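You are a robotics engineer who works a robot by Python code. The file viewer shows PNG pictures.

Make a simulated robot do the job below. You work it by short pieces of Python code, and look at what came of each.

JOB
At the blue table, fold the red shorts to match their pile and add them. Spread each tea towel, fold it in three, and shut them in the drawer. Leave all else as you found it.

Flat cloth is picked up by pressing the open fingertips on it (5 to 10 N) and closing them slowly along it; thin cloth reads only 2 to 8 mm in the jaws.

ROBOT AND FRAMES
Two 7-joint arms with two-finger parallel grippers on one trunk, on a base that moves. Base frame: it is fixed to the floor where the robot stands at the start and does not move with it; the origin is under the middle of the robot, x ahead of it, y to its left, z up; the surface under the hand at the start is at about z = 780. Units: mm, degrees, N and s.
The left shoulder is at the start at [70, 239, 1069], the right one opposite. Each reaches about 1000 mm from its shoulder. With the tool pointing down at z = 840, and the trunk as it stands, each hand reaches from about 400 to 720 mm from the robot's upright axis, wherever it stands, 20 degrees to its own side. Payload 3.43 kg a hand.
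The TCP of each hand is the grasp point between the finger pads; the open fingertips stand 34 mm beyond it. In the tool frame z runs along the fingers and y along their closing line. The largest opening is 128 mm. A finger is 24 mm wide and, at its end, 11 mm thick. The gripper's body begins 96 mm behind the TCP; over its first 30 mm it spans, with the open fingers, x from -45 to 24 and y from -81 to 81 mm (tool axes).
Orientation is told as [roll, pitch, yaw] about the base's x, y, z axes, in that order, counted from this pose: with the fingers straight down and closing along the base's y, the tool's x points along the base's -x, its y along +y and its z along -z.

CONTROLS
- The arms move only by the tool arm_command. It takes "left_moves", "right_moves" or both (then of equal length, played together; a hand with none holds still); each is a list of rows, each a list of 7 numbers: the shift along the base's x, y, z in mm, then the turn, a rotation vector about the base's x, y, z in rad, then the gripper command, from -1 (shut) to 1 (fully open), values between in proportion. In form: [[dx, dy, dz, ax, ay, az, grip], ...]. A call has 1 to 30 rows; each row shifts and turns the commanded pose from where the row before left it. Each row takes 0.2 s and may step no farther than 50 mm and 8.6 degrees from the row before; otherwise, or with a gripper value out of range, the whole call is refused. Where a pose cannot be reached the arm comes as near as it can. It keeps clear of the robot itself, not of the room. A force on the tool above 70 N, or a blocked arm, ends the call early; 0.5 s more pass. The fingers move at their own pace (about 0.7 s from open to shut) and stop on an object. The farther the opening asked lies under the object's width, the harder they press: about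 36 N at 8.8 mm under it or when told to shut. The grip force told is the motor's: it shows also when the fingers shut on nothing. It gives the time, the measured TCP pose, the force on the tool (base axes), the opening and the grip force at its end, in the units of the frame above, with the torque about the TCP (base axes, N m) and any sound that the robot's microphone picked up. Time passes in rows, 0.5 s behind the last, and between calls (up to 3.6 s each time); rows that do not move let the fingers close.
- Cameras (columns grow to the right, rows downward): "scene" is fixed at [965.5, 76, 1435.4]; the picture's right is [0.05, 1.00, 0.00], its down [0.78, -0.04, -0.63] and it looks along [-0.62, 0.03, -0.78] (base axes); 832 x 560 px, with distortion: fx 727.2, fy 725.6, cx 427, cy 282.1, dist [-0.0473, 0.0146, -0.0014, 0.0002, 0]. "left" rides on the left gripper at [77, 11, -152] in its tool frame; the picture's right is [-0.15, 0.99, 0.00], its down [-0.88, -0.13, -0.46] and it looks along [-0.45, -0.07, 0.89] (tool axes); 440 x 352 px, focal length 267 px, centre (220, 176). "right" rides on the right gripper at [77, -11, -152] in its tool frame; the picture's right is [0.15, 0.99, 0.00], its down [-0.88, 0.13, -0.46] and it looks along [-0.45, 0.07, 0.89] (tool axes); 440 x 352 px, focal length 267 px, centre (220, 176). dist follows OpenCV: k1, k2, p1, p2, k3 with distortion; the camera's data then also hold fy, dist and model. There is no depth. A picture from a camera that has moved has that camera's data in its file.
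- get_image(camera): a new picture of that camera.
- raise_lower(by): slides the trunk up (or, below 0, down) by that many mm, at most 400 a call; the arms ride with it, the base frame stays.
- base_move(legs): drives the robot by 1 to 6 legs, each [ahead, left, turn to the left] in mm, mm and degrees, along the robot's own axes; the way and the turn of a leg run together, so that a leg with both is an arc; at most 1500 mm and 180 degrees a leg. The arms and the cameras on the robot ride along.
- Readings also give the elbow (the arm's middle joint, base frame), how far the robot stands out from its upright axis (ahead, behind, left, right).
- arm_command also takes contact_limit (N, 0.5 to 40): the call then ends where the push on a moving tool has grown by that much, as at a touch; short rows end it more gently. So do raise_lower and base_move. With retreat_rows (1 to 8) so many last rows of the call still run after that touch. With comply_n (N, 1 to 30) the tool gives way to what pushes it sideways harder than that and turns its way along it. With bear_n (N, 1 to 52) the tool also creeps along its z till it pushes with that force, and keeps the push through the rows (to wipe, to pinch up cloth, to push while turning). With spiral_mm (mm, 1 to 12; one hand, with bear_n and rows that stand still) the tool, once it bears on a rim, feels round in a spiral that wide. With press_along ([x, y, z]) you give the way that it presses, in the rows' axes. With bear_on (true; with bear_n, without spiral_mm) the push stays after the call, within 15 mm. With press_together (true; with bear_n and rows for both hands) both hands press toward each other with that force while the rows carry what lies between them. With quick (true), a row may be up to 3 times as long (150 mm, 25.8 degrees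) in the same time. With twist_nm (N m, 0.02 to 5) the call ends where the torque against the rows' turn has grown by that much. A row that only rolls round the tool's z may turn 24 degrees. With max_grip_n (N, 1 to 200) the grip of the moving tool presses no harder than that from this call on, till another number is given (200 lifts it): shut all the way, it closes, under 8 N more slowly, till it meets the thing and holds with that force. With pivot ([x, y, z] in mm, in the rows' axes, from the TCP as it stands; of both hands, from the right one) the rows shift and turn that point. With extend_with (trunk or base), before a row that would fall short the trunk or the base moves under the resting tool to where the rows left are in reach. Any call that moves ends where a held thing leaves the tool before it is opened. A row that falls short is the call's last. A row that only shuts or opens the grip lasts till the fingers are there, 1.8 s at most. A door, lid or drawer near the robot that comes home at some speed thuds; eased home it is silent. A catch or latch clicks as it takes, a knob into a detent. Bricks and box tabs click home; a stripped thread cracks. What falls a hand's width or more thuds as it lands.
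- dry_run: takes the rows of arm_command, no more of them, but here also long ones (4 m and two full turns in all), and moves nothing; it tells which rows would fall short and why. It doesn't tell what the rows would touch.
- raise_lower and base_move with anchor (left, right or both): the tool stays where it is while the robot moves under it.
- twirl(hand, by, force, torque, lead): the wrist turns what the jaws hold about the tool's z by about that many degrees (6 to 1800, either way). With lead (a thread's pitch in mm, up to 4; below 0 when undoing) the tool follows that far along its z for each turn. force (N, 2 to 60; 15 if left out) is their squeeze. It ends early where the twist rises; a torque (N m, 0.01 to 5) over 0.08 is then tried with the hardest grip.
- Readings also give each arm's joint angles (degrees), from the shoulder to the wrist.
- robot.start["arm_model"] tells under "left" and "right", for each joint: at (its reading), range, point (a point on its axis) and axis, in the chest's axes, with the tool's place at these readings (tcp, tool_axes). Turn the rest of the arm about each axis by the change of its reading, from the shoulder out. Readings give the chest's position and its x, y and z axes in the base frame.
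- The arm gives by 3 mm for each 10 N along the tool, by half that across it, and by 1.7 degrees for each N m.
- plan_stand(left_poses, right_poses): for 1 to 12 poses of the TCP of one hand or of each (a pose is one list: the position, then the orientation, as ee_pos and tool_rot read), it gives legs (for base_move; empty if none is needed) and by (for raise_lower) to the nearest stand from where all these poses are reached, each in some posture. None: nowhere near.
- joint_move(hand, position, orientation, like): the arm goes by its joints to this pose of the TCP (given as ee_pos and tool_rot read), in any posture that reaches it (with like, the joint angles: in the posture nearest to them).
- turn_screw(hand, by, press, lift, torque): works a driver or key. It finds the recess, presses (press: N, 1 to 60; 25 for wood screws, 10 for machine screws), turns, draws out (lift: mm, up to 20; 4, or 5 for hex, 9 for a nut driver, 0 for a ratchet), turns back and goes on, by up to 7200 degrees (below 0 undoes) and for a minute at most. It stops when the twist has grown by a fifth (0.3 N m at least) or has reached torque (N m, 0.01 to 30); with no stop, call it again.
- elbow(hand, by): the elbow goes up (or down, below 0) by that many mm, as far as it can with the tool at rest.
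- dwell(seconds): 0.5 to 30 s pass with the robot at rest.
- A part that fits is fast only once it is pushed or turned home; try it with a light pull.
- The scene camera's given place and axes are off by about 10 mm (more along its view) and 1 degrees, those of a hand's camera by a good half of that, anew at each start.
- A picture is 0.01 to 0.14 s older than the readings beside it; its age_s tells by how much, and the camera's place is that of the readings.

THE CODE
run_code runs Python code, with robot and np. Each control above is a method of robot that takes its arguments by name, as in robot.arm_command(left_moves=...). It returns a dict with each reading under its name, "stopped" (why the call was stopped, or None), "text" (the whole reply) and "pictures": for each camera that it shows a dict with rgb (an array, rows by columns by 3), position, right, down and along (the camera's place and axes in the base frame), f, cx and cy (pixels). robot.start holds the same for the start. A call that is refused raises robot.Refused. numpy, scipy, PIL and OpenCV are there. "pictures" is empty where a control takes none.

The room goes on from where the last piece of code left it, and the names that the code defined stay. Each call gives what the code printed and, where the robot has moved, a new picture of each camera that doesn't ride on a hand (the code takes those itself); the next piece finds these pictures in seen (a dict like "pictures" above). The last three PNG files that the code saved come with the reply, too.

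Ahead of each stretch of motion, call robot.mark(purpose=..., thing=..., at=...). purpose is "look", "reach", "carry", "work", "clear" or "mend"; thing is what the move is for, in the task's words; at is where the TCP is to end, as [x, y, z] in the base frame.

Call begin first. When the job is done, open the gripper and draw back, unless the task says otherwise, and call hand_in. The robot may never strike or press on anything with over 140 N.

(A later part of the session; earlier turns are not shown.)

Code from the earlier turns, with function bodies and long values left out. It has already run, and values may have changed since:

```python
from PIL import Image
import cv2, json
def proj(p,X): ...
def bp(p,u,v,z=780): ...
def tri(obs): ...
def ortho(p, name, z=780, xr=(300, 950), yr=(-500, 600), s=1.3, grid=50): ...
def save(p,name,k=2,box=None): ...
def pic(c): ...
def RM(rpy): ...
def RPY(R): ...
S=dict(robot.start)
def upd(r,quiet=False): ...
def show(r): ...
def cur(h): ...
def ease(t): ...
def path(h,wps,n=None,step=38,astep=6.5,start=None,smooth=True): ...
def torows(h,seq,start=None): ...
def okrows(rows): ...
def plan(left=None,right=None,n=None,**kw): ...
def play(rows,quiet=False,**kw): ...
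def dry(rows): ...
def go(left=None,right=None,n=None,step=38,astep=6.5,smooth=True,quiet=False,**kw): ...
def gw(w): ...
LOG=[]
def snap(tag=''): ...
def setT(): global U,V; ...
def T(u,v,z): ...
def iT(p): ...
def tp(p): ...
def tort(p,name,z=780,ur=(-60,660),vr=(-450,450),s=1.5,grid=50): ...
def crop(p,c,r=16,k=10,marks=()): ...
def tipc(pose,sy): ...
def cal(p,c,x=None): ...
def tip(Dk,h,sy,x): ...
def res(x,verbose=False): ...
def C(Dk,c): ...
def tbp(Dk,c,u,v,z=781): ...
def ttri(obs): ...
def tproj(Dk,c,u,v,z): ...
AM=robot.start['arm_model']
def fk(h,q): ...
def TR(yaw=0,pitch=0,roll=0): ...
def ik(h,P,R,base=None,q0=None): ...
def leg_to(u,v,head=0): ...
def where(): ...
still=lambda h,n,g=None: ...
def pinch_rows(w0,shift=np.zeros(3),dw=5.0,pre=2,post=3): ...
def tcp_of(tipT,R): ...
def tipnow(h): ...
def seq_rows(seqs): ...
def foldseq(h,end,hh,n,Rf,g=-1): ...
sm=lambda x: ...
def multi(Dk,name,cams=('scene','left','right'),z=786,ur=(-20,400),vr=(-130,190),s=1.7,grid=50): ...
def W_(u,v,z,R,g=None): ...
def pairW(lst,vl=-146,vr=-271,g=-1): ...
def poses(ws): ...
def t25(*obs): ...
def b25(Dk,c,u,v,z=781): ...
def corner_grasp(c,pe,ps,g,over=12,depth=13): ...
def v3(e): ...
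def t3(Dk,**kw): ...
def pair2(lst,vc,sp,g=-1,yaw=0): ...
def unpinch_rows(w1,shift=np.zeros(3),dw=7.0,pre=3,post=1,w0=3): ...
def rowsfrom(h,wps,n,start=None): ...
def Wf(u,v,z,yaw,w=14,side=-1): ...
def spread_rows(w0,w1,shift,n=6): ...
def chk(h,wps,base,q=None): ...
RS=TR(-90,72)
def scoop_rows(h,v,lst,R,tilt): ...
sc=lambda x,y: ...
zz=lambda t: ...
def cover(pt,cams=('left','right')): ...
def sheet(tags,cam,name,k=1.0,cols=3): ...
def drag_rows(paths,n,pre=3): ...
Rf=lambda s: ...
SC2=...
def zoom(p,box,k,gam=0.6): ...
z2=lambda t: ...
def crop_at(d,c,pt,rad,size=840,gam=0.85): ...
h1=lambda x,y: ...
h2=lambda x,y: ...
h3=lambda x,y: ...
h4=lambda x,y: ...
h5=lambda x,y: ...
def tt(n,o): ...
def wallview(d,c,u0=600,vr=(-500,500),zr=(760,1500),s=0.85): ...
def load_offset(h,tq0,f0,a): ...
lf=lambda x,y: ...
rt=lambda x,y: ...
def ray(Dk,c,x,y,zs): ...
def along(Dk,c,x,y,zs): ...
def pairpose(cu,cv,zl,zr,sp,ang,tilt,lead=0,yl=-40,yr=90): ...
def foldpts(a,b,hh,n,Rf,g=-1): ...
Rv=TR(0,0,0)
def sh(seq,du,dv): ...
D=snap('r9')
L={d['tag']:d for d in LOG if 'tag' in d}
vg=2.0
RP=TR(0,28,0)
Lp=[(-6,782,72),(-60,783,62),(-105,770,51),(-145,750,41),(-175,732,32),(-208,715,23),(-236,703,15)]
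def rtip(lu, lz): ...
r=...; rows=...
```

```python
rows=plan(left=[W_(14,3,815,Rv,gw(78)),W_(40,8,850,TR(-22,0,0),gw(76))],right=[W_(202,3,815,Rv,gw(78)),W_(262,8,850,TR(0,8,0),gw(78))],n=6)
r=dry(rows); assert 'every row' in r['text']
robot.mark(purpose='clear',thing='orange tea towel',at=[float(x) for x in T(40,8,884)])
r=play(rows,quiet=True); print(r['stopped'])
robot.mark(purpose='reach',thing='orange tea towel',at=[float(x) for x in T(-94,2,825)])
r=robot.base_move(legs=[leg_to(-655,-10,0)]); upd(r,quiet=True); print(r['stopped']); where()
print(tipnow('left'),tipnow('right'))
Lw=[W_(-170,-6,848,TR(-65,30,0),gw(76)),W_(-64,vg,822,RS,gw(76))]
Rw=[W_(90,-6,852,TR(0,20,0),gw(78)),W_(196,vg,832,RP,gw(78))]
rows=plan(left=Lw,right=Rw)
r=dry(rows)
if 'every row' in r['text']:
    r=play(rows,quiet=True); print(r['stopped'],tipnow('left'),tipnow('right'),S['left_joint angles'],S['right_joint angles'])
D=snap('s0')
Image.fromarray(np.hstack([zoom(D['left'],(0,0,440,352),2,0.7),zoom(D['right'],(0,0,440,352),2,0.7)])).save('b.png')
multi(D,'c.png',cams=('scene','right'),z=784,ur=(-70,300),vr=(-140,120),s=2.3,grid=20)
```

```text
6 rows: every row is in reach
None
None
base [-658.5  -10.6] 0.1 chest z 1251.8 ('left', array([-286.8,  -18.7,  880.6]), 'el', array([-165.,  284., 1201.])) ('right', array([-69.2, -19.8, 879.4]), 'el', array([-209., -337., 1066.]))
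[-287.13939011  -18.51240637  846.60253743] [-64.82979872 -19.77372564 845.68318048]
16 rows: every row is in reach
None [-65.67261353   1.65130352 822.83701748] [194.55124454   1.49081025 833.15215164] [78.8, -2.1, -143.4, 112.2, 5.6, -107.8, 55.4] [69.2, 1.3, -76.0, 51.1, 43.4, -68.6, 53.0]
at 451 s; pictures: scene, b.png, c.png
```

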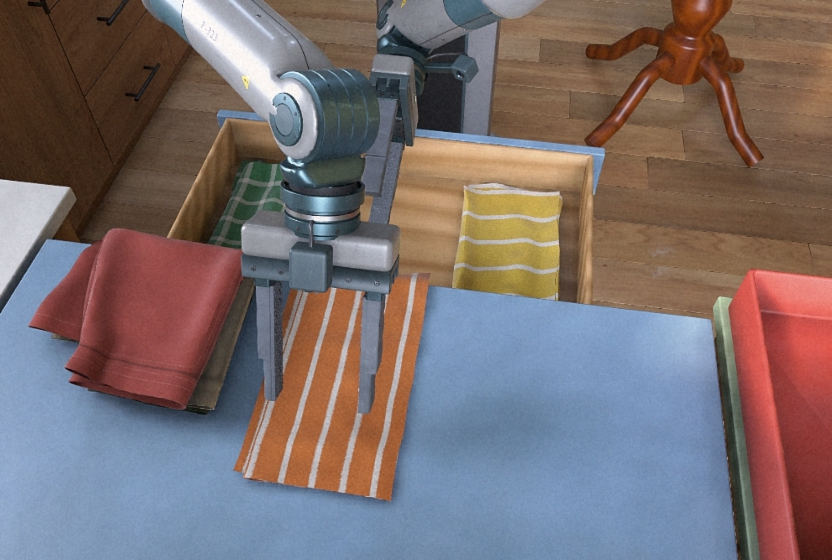

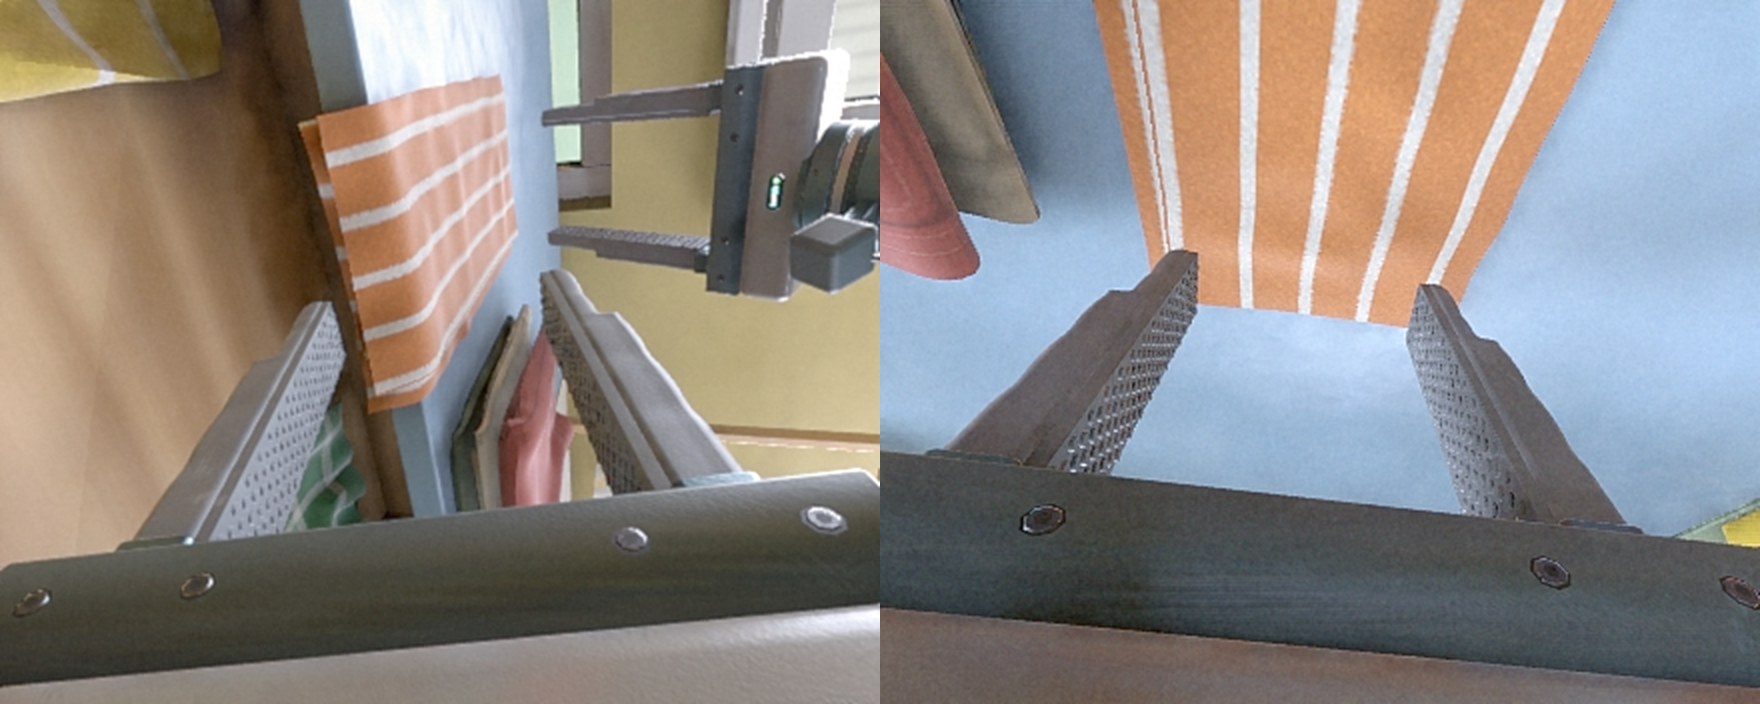

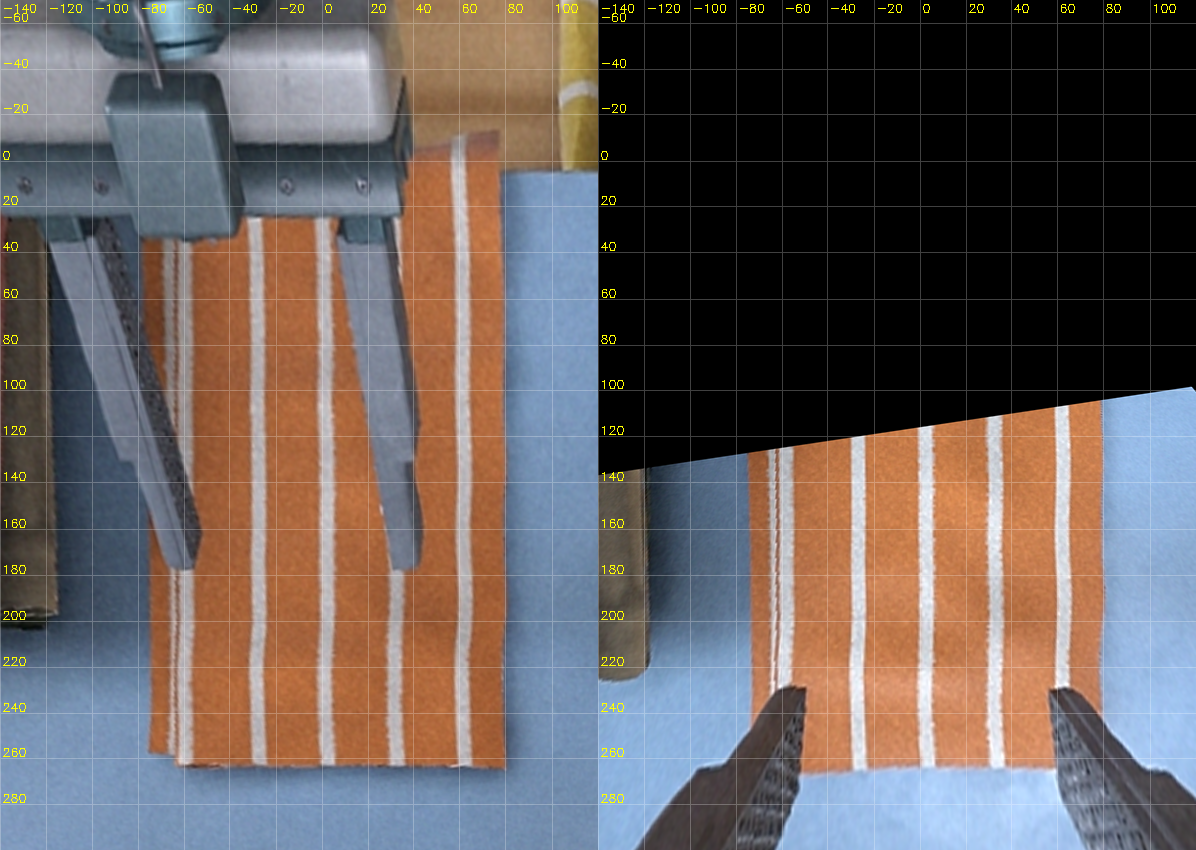

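```python
rows=plan(left=[W_(-46,vg,792,RS,gw(76)),W_(14,vg,776,RS,gw(76))],n=7)
r=dry(rows)
e=np.array([np.cos(np.radians(72)),np.sin(np.radians(72))])
seq=path('left',[W_(-46,vg,792,RS,gw(76)),W_(14,vg,776,RS,gw(76))],n=7)
for lu,lz,w in SC2:
    c=np.array([lu,lz])+e*w/2; seq.append(W_(c[0],vg,c[1],RS,gw(w)))
seq+=[W_(u,vg,z,TR(-90,p,0),-1) for u,z,p in Lp]
sR=[(cur('right')[0],RP,gw(78))]*15+[W_(rtip(u,z),vg,789,RP,gw(78)) for u,z,p in Lp[1:]]
r=dry({'left':torows('left',seq),'right':torows('right',sR)})
q=None
for w in seq[::2]:
    e_,q,el=ik('left',w[0],w[1],None,q); print(np.round(iT(w[0]+34*w[1][:,2])),e_,q,el)
where()
Image.fromarray(np.hstack([zoom(L['y_d1']['left'],(0,0,440,352),2,0.7),zoom(L['y_d2']['left'],(0,0,440,352),2,0.7)])).save('b.png')
```

```text
7 rows: every row is in reach
21 rows: every row is in reach
[-62.   2. 813.] 0.0 [78, -2, -144, 110, 5, -106, 56] [-174, 193, 1137]
[-43.   2. 790.] 0.0 [76, -2, -144, 104, 3, -102, 55] [-178, 197, 1122]
[-13.   2. 779.] 0.0 [76, -1, -144, 99, 3, -97, 54] [-178, 200, 1121]
[ 14.   2. 776.] 0.0 [76, -1, -144, 95, 3, -92, 54] [-177, 202, 1124]
[ 13.   2. 779.] 0.0 [77, -1, -144, 96, 3, -93, 54] [-176, 202, 1127]
[  1.   2. 782.] 0.0 [77, -1, -144, 98, 3, -95, 54] [-176, 201, 1127]
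[ -4.   2. 782.] 0.0 [76, -1, -144, 98, 3, -95, 54] [-177, 201, 1126]
[ -6.   2. 782.] 0.0 [76, -1, -144, 99, 3, -96, 54] [-177, 202, 1125]
[-105.    2.  770.] 0.0 [80, 2, -137, 115, 17, -92, 51] [-169, 222, 1151]
[-175.    2.  732.] 0.0 [79, 5, -133, 118, 30, -81, 46] [-169, 240, 1150]
[-236.    2.  703.] 0.0 [78, 7, -130, 117, 43, -70, 39] [-172, 256, 1143]
base [-658.7  -10.6] 0.1 chest z 1252.2 ('left', array([-98. ,   1.8, 833.4]), 'el', array([-175.,  193., 1144.])) ('right', array([178.6,   1.4, 863.2]), 'el', array([-183., -229., 1107.]))
at 451 s; pictures: scene, b.png
```

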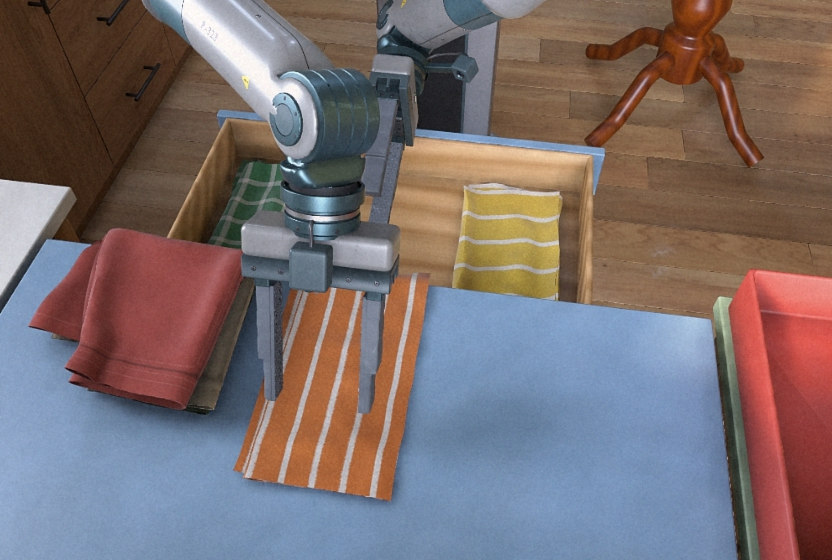

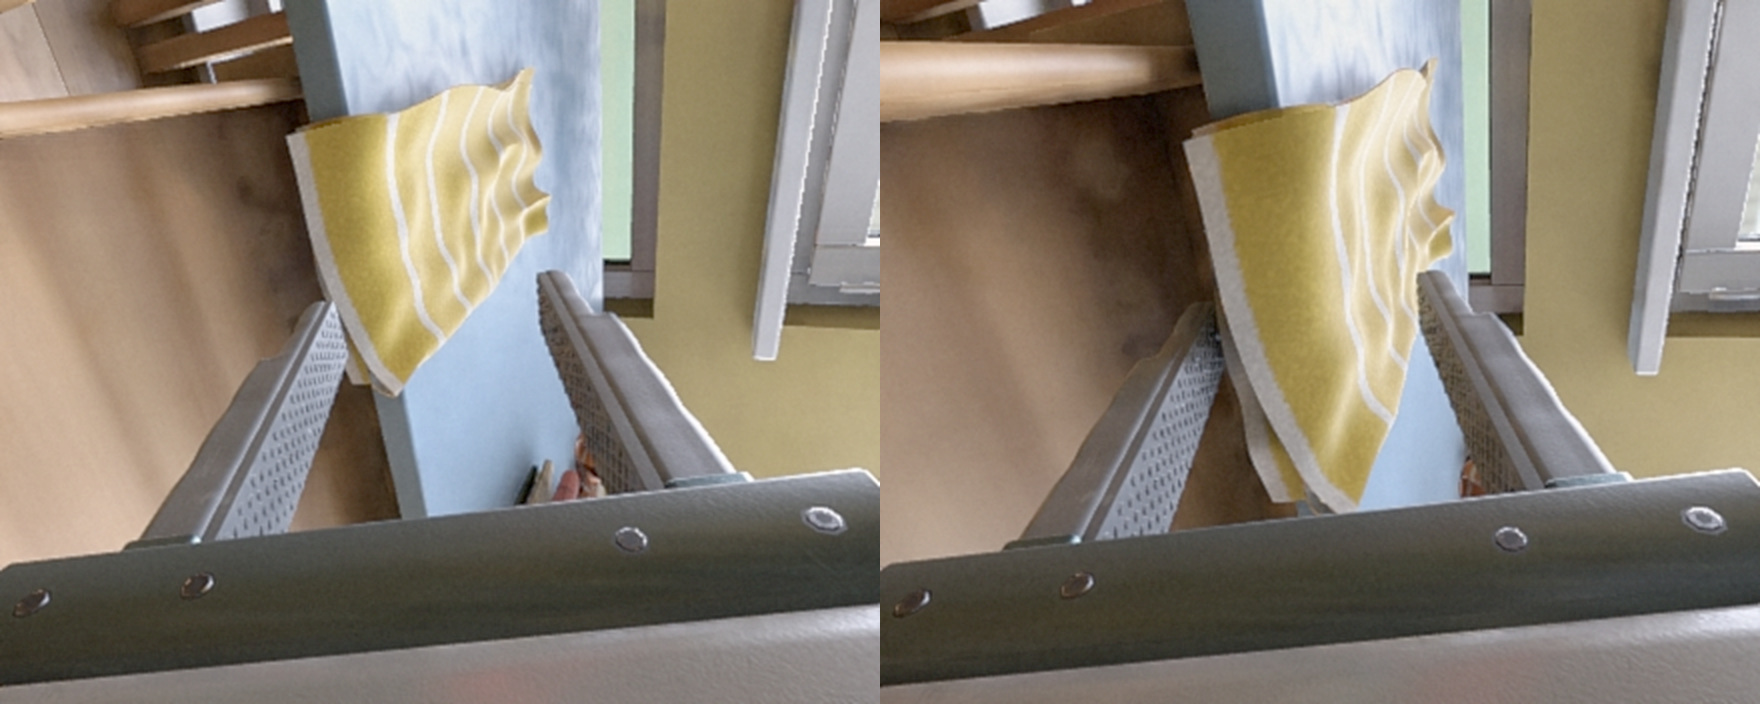

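```python
ims=[pic('left')['rgb'].astype(float) for i in range(6)]
p=dict(D['left']); p['rgb']=np.clip(np.mean(ims,0),0,255).astype(np.uint8)
box=(130,40,270,230);k=6
im=zoom(p,box,k,0.7)
pc=C(D,'left')
def prj(X):
    d=X-np.array(pc['position']); z=d@np.array(pc['along']); return pc['cx']+pc['f']*(d@np.array(pc['right']))/z, pc['cy']+pc['f']*(d@np.array(pc['down']))/z
im2=im.copy()
for v in (62,2,-58):
    for u in (0,-10,-20):
        pts=[prj(T(u,v,z)) for z in (780,770,760,750,740)]
        for (x,y),z in zip(pts,(780,770,760,750,740)):
            cv2.circle(im2,(int((x+0.5-box[0])*k),int((y+0.5-box[1])*k)),3,{0:(255,0,0),-10:(0,255,0),-20:(0,0,255)}[u],-1)
Image.fromarray(np.hstack([im,im2])).save('a.png')
Image.fromarray(np.hstack([zoom(L['g_d1']['left'],(100,20,320,260),4,0.7),zoom(L['g_d2']['left'],(100,20,320,260),4,0.7)])).save('b.png')
print(iT(pc['position']))
```

```text
[-240.38236915   81.00844898  894.10763456]
at 451 s; pictures: a.png, b.png
```

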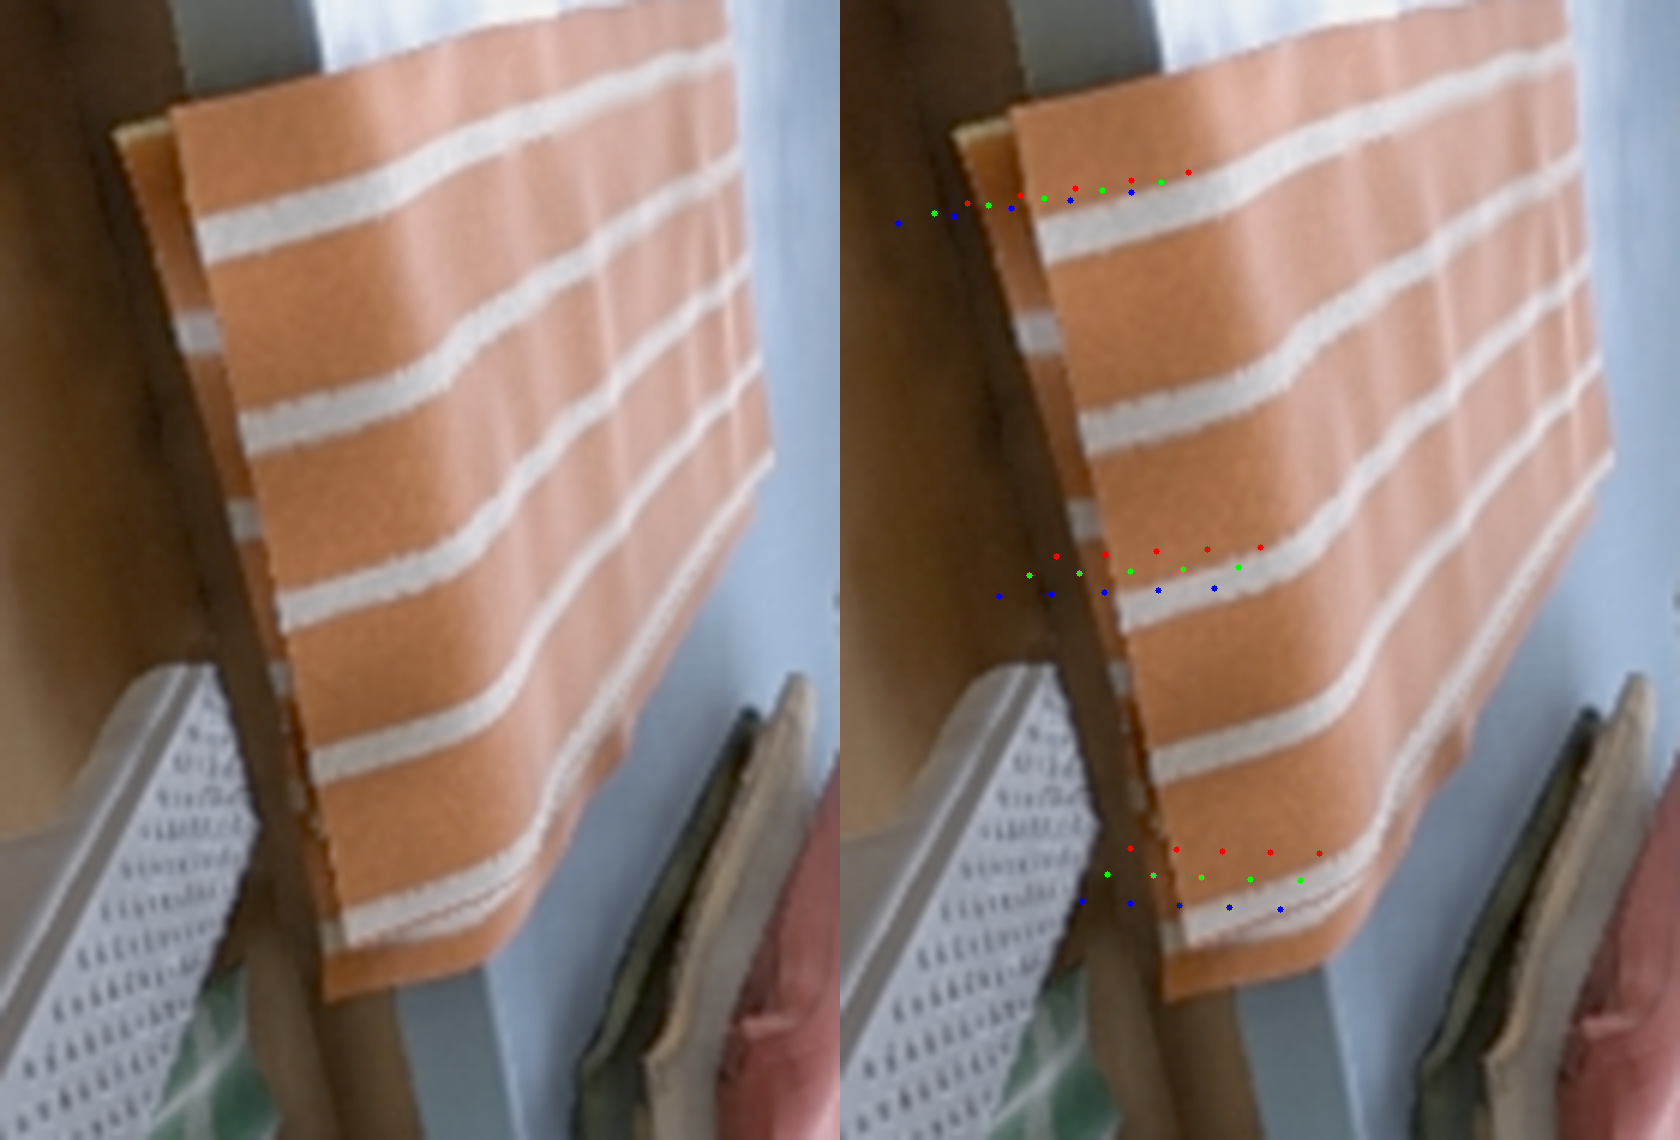

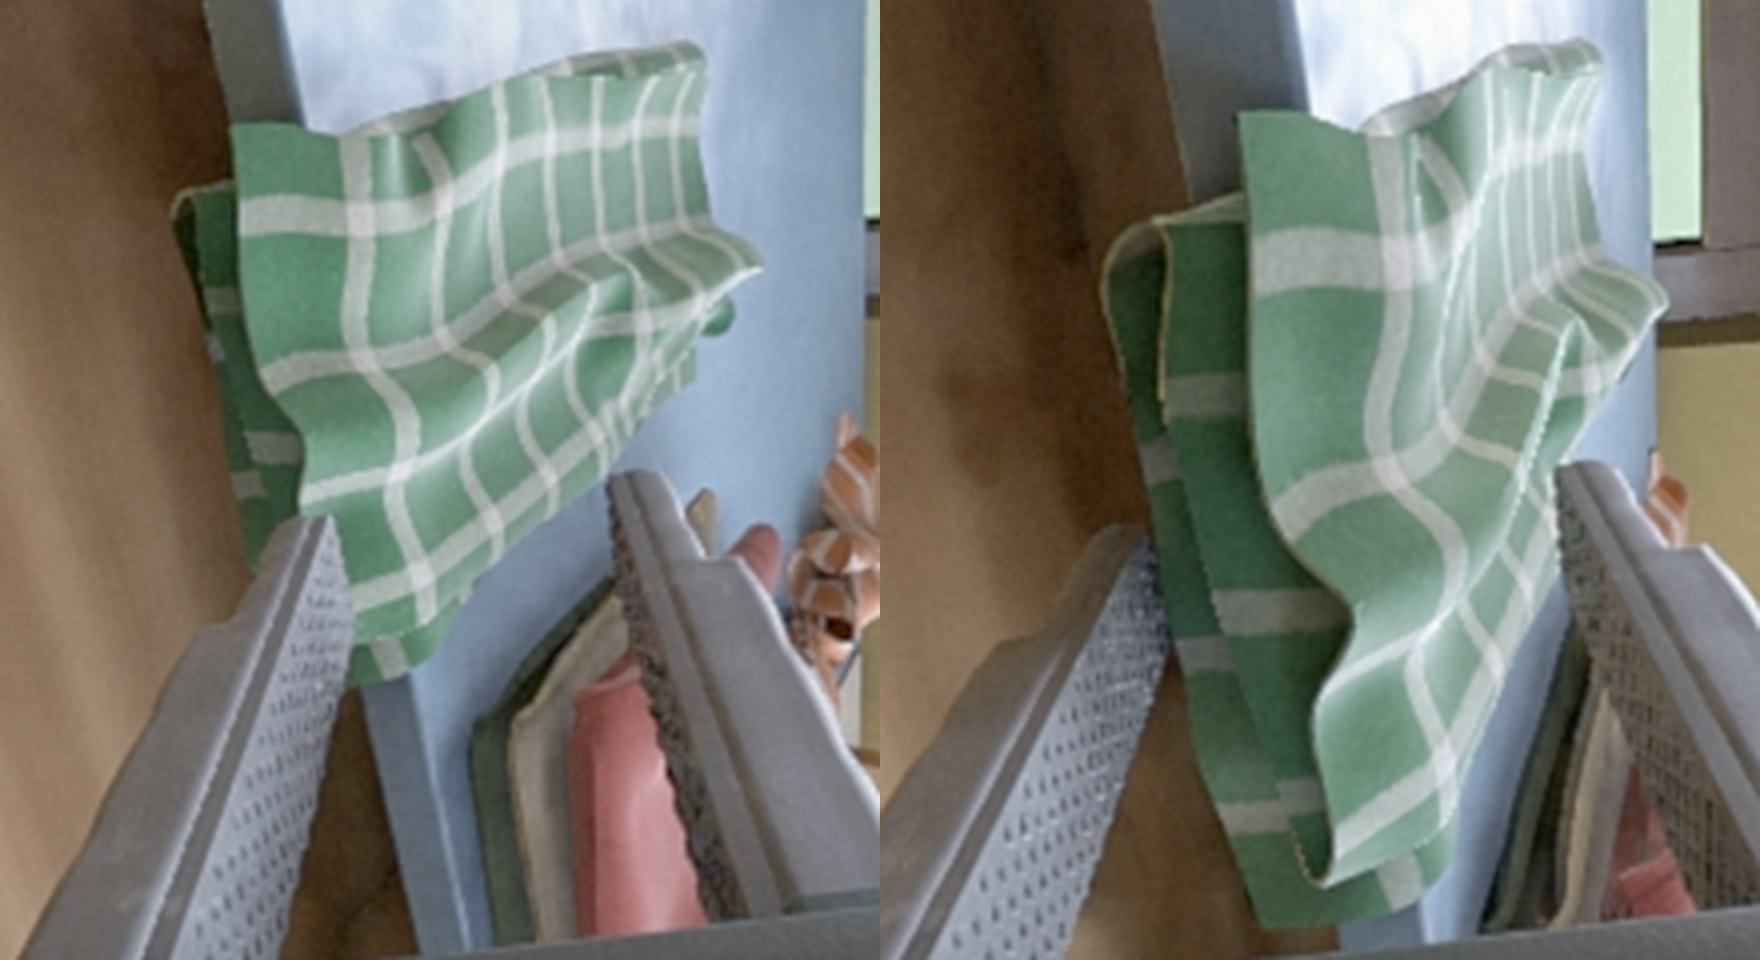

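```python
rows=plan(left=[W_(-46,vg,792,RS,gw(76)),W_(14,vg,776,RS,gw(76))],n=7)
robot.mark(purpose='reach',thing='orange tea towel',at=[float(x) for x in tcp_of((-6,vg,782),RS)])
r=play(rows,quiet=True); print(r['stopped'],tipnow('left'),S['left_force'],S['left_tool_rot'])
D=snap('s1')
t=tipnow('left')
assert abs(t[0]-14)<3 and abs(t[2]-776)<3
rows=scoop_rows('left',vg,SC2,RS,72)
r=dry(rows); assert 'every row' in r['text']
r=play(rows,quiet=True); print(r['stopped'],tipnow('left'),S['left_force'],S['left_gripper_width'])
D2=snap('s2')
Image.fromarray(np.hstack([zoom(D['left'],(0,0,440,352),2,0.7),zoom(D2['left'],(0,0,440,352),2,0.7)])).save('b.png')
multi(D2,'c.png',cams=('scene','right'),z=784,ur=(-70,300),vr=(-140,120),s=2.3,grid=20)
```

```text
None [ 13.34020694   2.16089115 775.54987499] [2.8, -1.7, -2.2] [72.1, 0.0, -101.7]
10 rows: every row is in reach
None [-5.18057841e+00  6.63381479e-01  7.81637017e+02] [2.9, -2.0, -1.5] 4.9
at 460 s; pictures: scene, b.png, c.png
```

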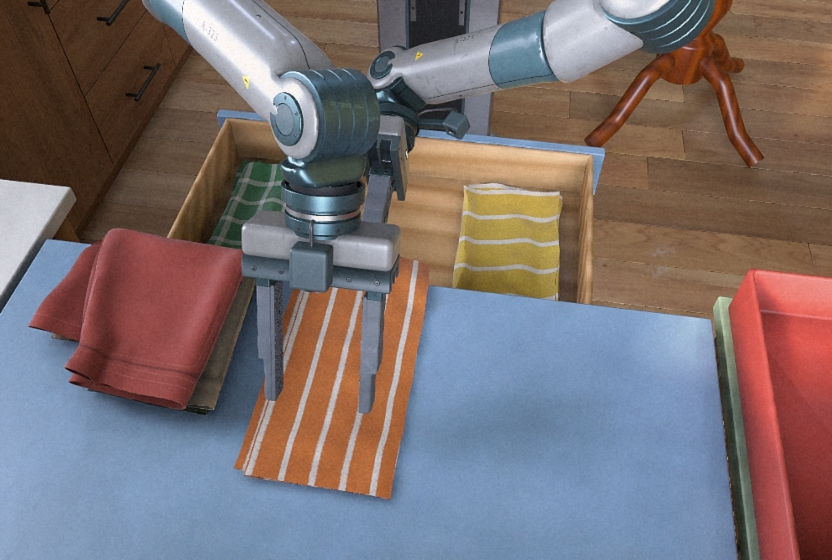

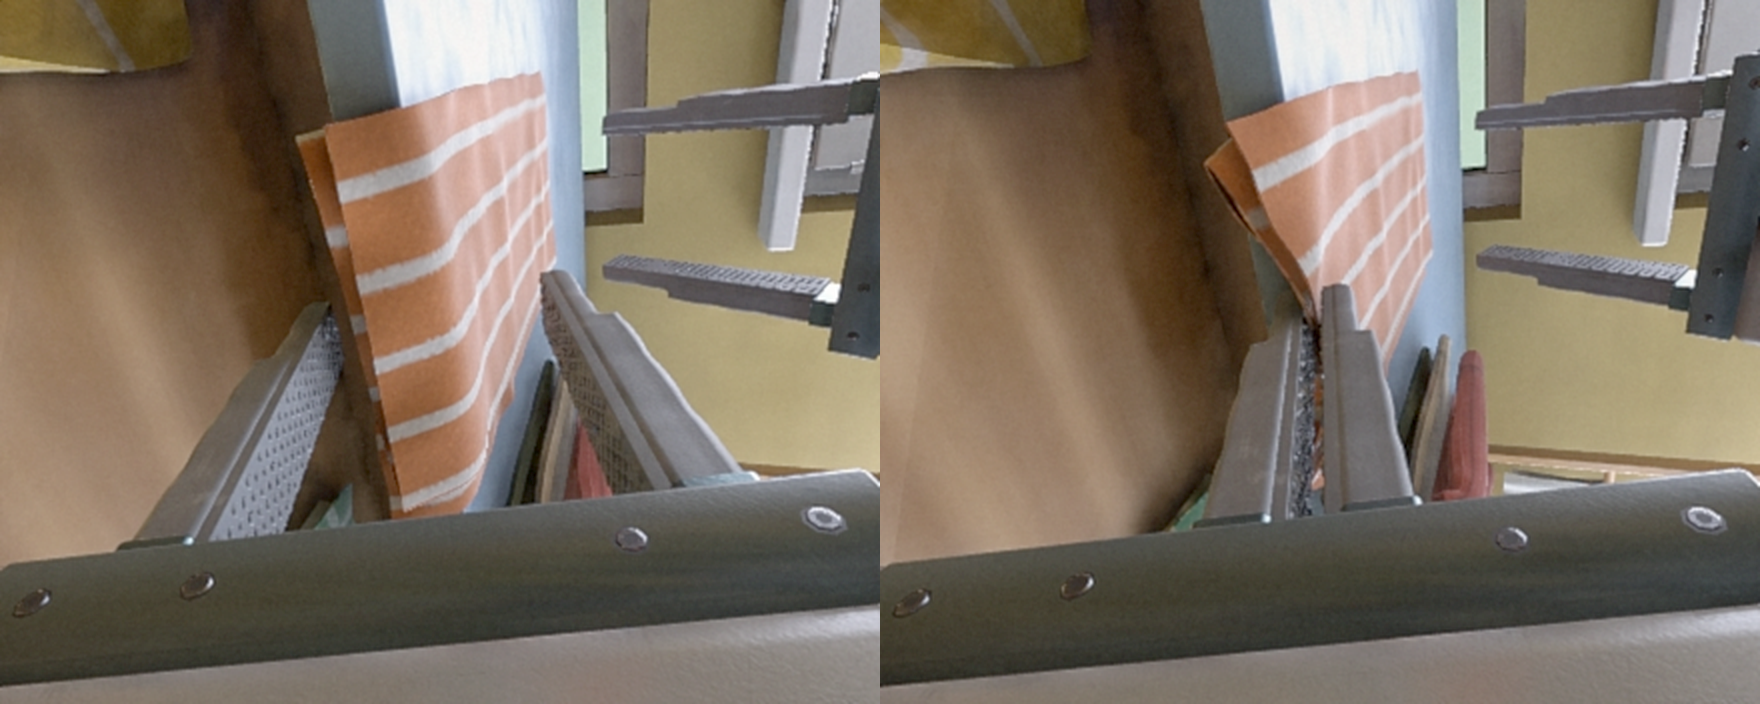

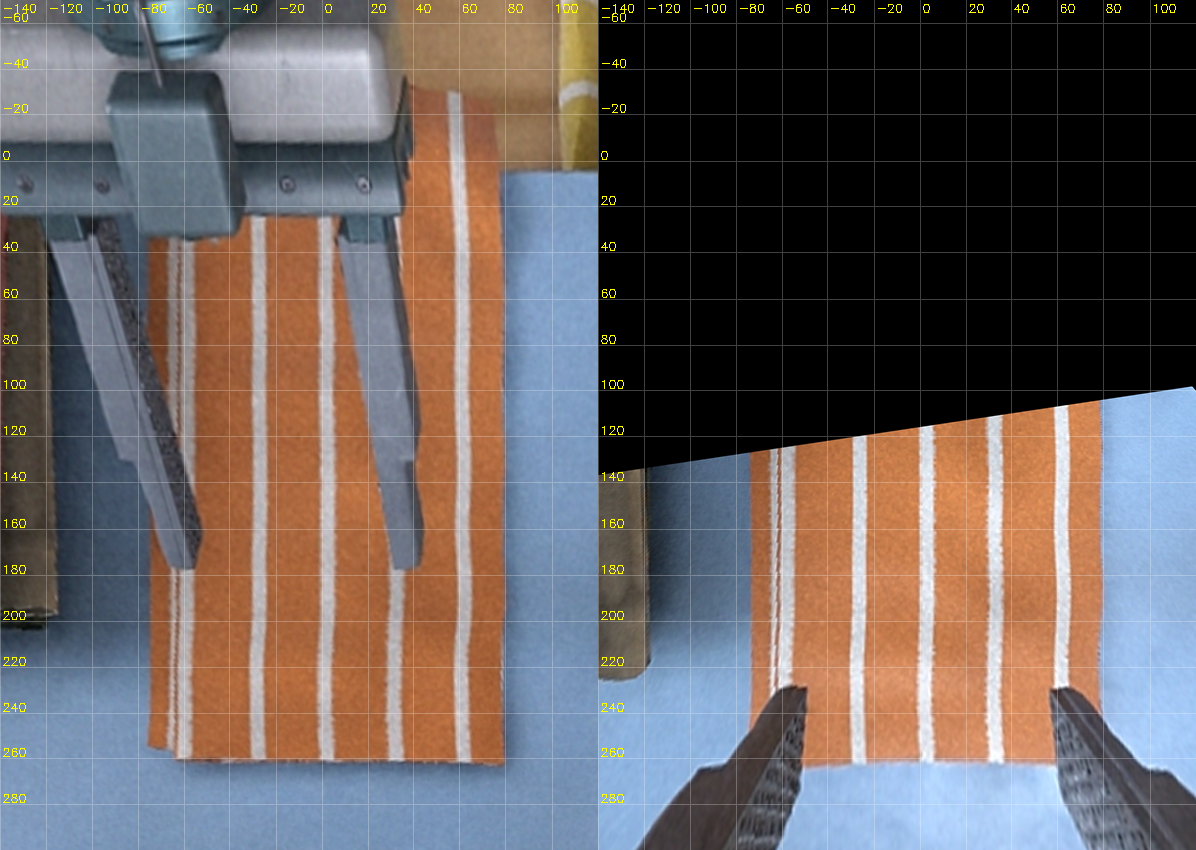

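```python
rows=plan(left=[W_(-62,vg,783,TR(-90,62,0),-1)],right=[W_(197,vg,812,RP,gw(78)),W_(197,vg,792,RP,gw(78))],n=7)
r=dry(rows); assert 'every row' in r['text']
robot.mark(purpose='carry',thing='orange tea towel',at=[float(x) for x in tcp_of((-240,vg,703),TR(-90,15,0))])
r=play(rows,quiet=True); print(r['stopped'],tipnow('left'),tipnow('right'),S['right_force'],S['left_gripper_width'])
D=snap('s3')
multi(D,'c.png',cams=('scene','right'),z=784,ur=(-100,260),vr=(-140,120),s=2.3,grid=20)
```

```text
7 rows: every row is in reach
None [-62.15759705   2.17603917 782.59048324] [196.41014104   0.93678194 791.88019335] [0.5, 0.3, 0.3] 4.8
at 463 s; pictures: scene, c.png
```

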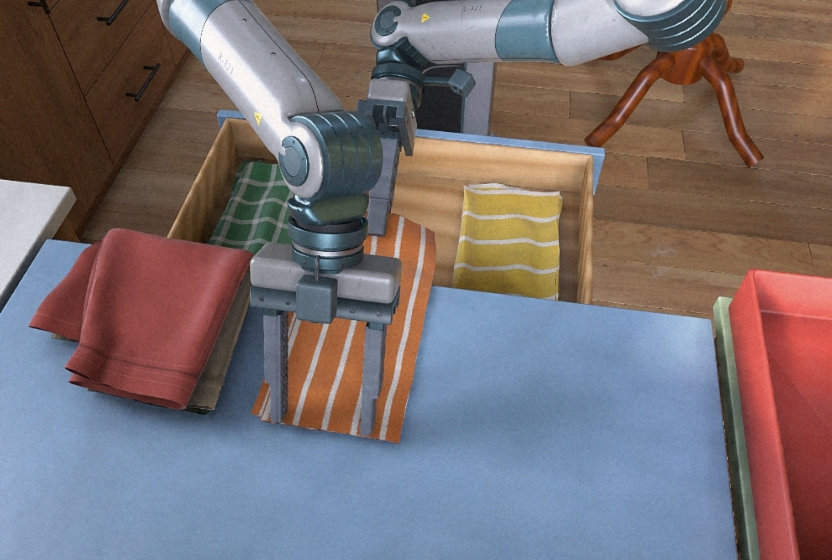

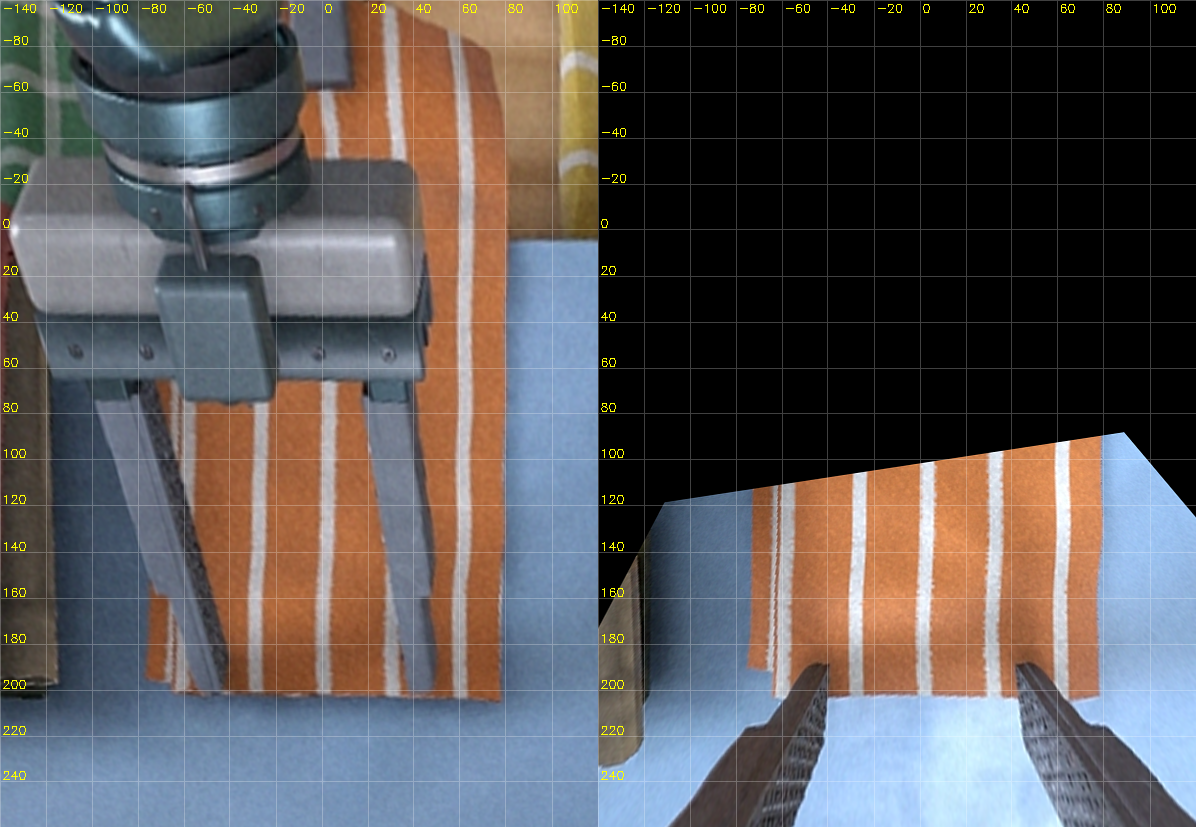

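```python
r=play({'right':still('right',5)},quiet=True,bear_n=5,press_along=[0,0,-1]); print(r['stopped'],tipnow('right'),S['right_force'])
tR=tipnow('right'); tL=tipnow('left')
Lp2=[(-105,770,51),(-145,750,41),(-175,731,31),(-203,714,22),(-227,703,15)]
n=14
sL=path('left',[W_(u,vg,z,TR(-90,p,0),-1) for u,z,p in Lp2],n=n)
d0=abs(tL[0]); uu=[]
for i,(p,R,g) in enumerate(sL):
    t=iT(p+34*R[:,2]); d=np.hypot(t[0],min(0,t[2]-782)); uu.append(tR[0]-(d-d0)-2.5*min(1,(i+1)/5))
du=np.diff(np.r_[tR[0],uu]); print(np.round(uu))
rr=[[float(k*U[0]),float(k*U[1]),float(-0.5/n),0,0,0,gw(78)] for k in du]
rows={'left':torows('left',sL),'right':rr}
r=dry(rows); assert 'every row' in r['text'] and okrows(rows['left'])
r=play(rows,quiet=True); print(r['stopped'],tipnow('left'),tipnow('right'),S['left_force'],S['right_force'],S['left_gripper_width'])
D=snap('s4')
Image.fromarray(np.hstack([zoom(D['left'],(0,0,440,352),2,0.7),zoom(D['right'],(0,0,440,352),2,0.7)])).save('b.png')
```

```text
None [196.42178925   1.16410825 789.80786928] [0.3, -0.2, 5.4]
[188. 178. 165. 150. 133. 115.  99.  85.  72.  58.  45.  34.  24.  16.]
14 rows: every row is in reach
None [-226.81294665    2.13181838  703.48963908] [ 15.99805456   1.05294702 789.86395236] [1.9, -0.2, 0.3] [2.0, -0.1, 6.5] 5.2
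at 467 s; pictures: scene, b.png
```

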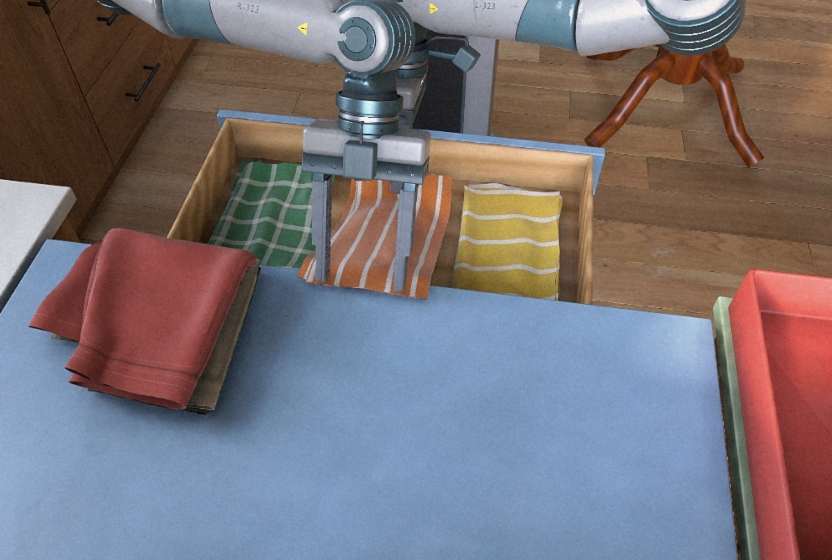

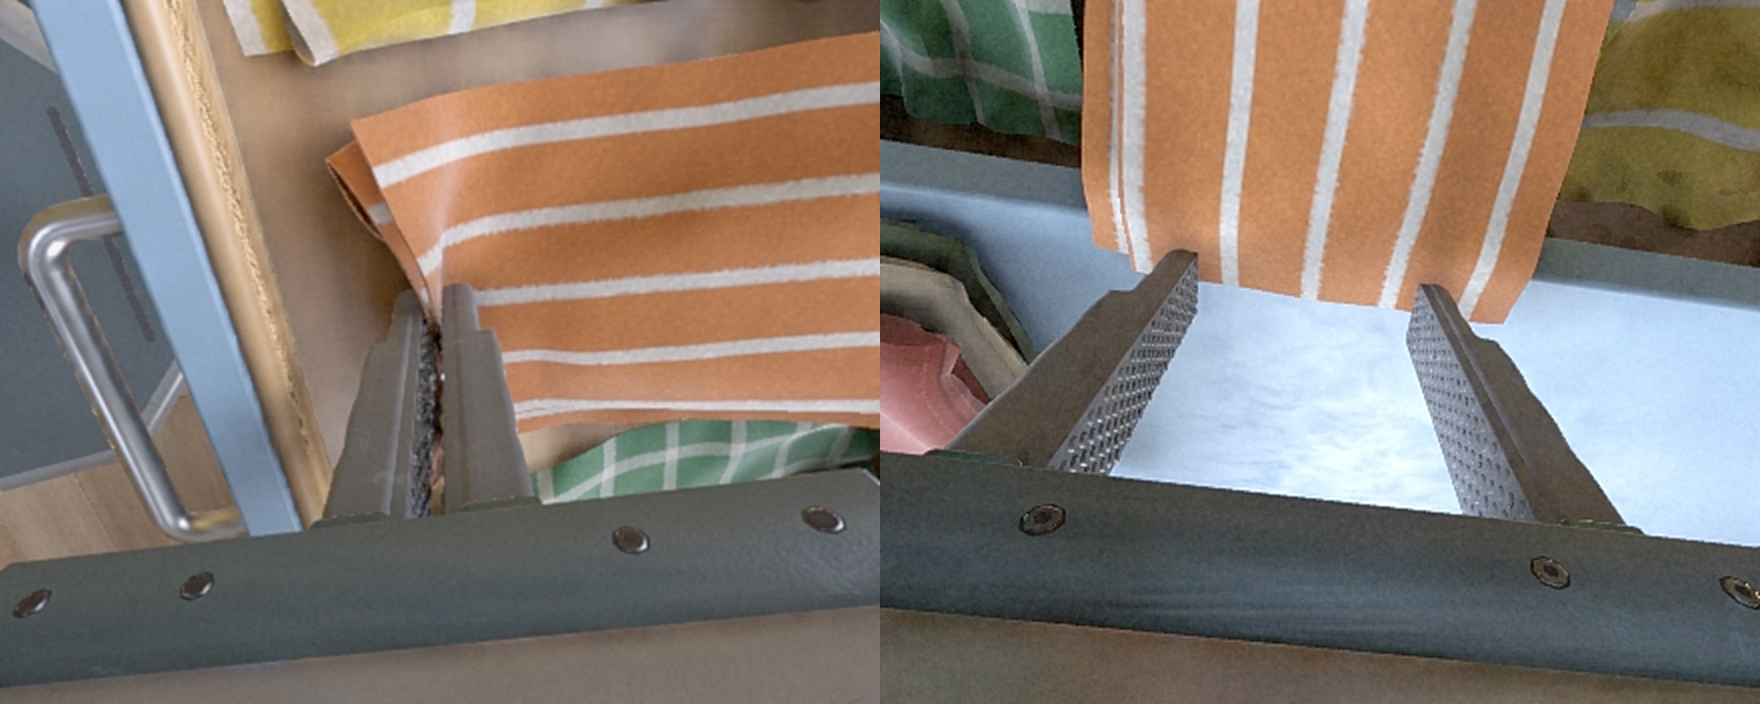

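```python
tL=tipnow('left')
sL=[W_(-233,vg,703,TR(-90,14.5,0),-1),W_(-240,vg,702,TR(-90,14,0),-1),W_(-240,vg,702,TR(-90,14,0),-1)]
rr=[[float(a*U[0]),float(a*U[1]),float(b),0,0,0,gw(78)] for a,b in [(-5,0.8),(-3,5),(-8,8)]]
rows={'left':torows('left',sL),'right':rr}
r=dry(rows); assert 'every row' in r['text']
r=play(rows,quiet=True); print(r['stopped'],tipnow('left'),tipnow('right'),S['left_force'],S['right_force'],S['left_gripper_width'])
D=snap('s5')
Image.fromarray(np.hstack([zoom(D['left'],(0,0,440,352),2,0.7),zoom(D['right'],(0,0,440,352),2,0.6)])).save('b.png')
multi(D,'c.png',cams=('scene','left','right'),z=688,ur=(-300,90),vr=(-130,130),s=2.3,grid=20)
```

```text
3 rows: every row is in reach
None [-239.93498406    2.14909119  702.01014629] [-1.29093055e-01  9.71309132e-01  8.01308098e+02] [1.0, 0.3, -0.1] [0.8, -0.2, -0.5] 4.8
at 469 s; pictures: scene, b.png, c.png
```

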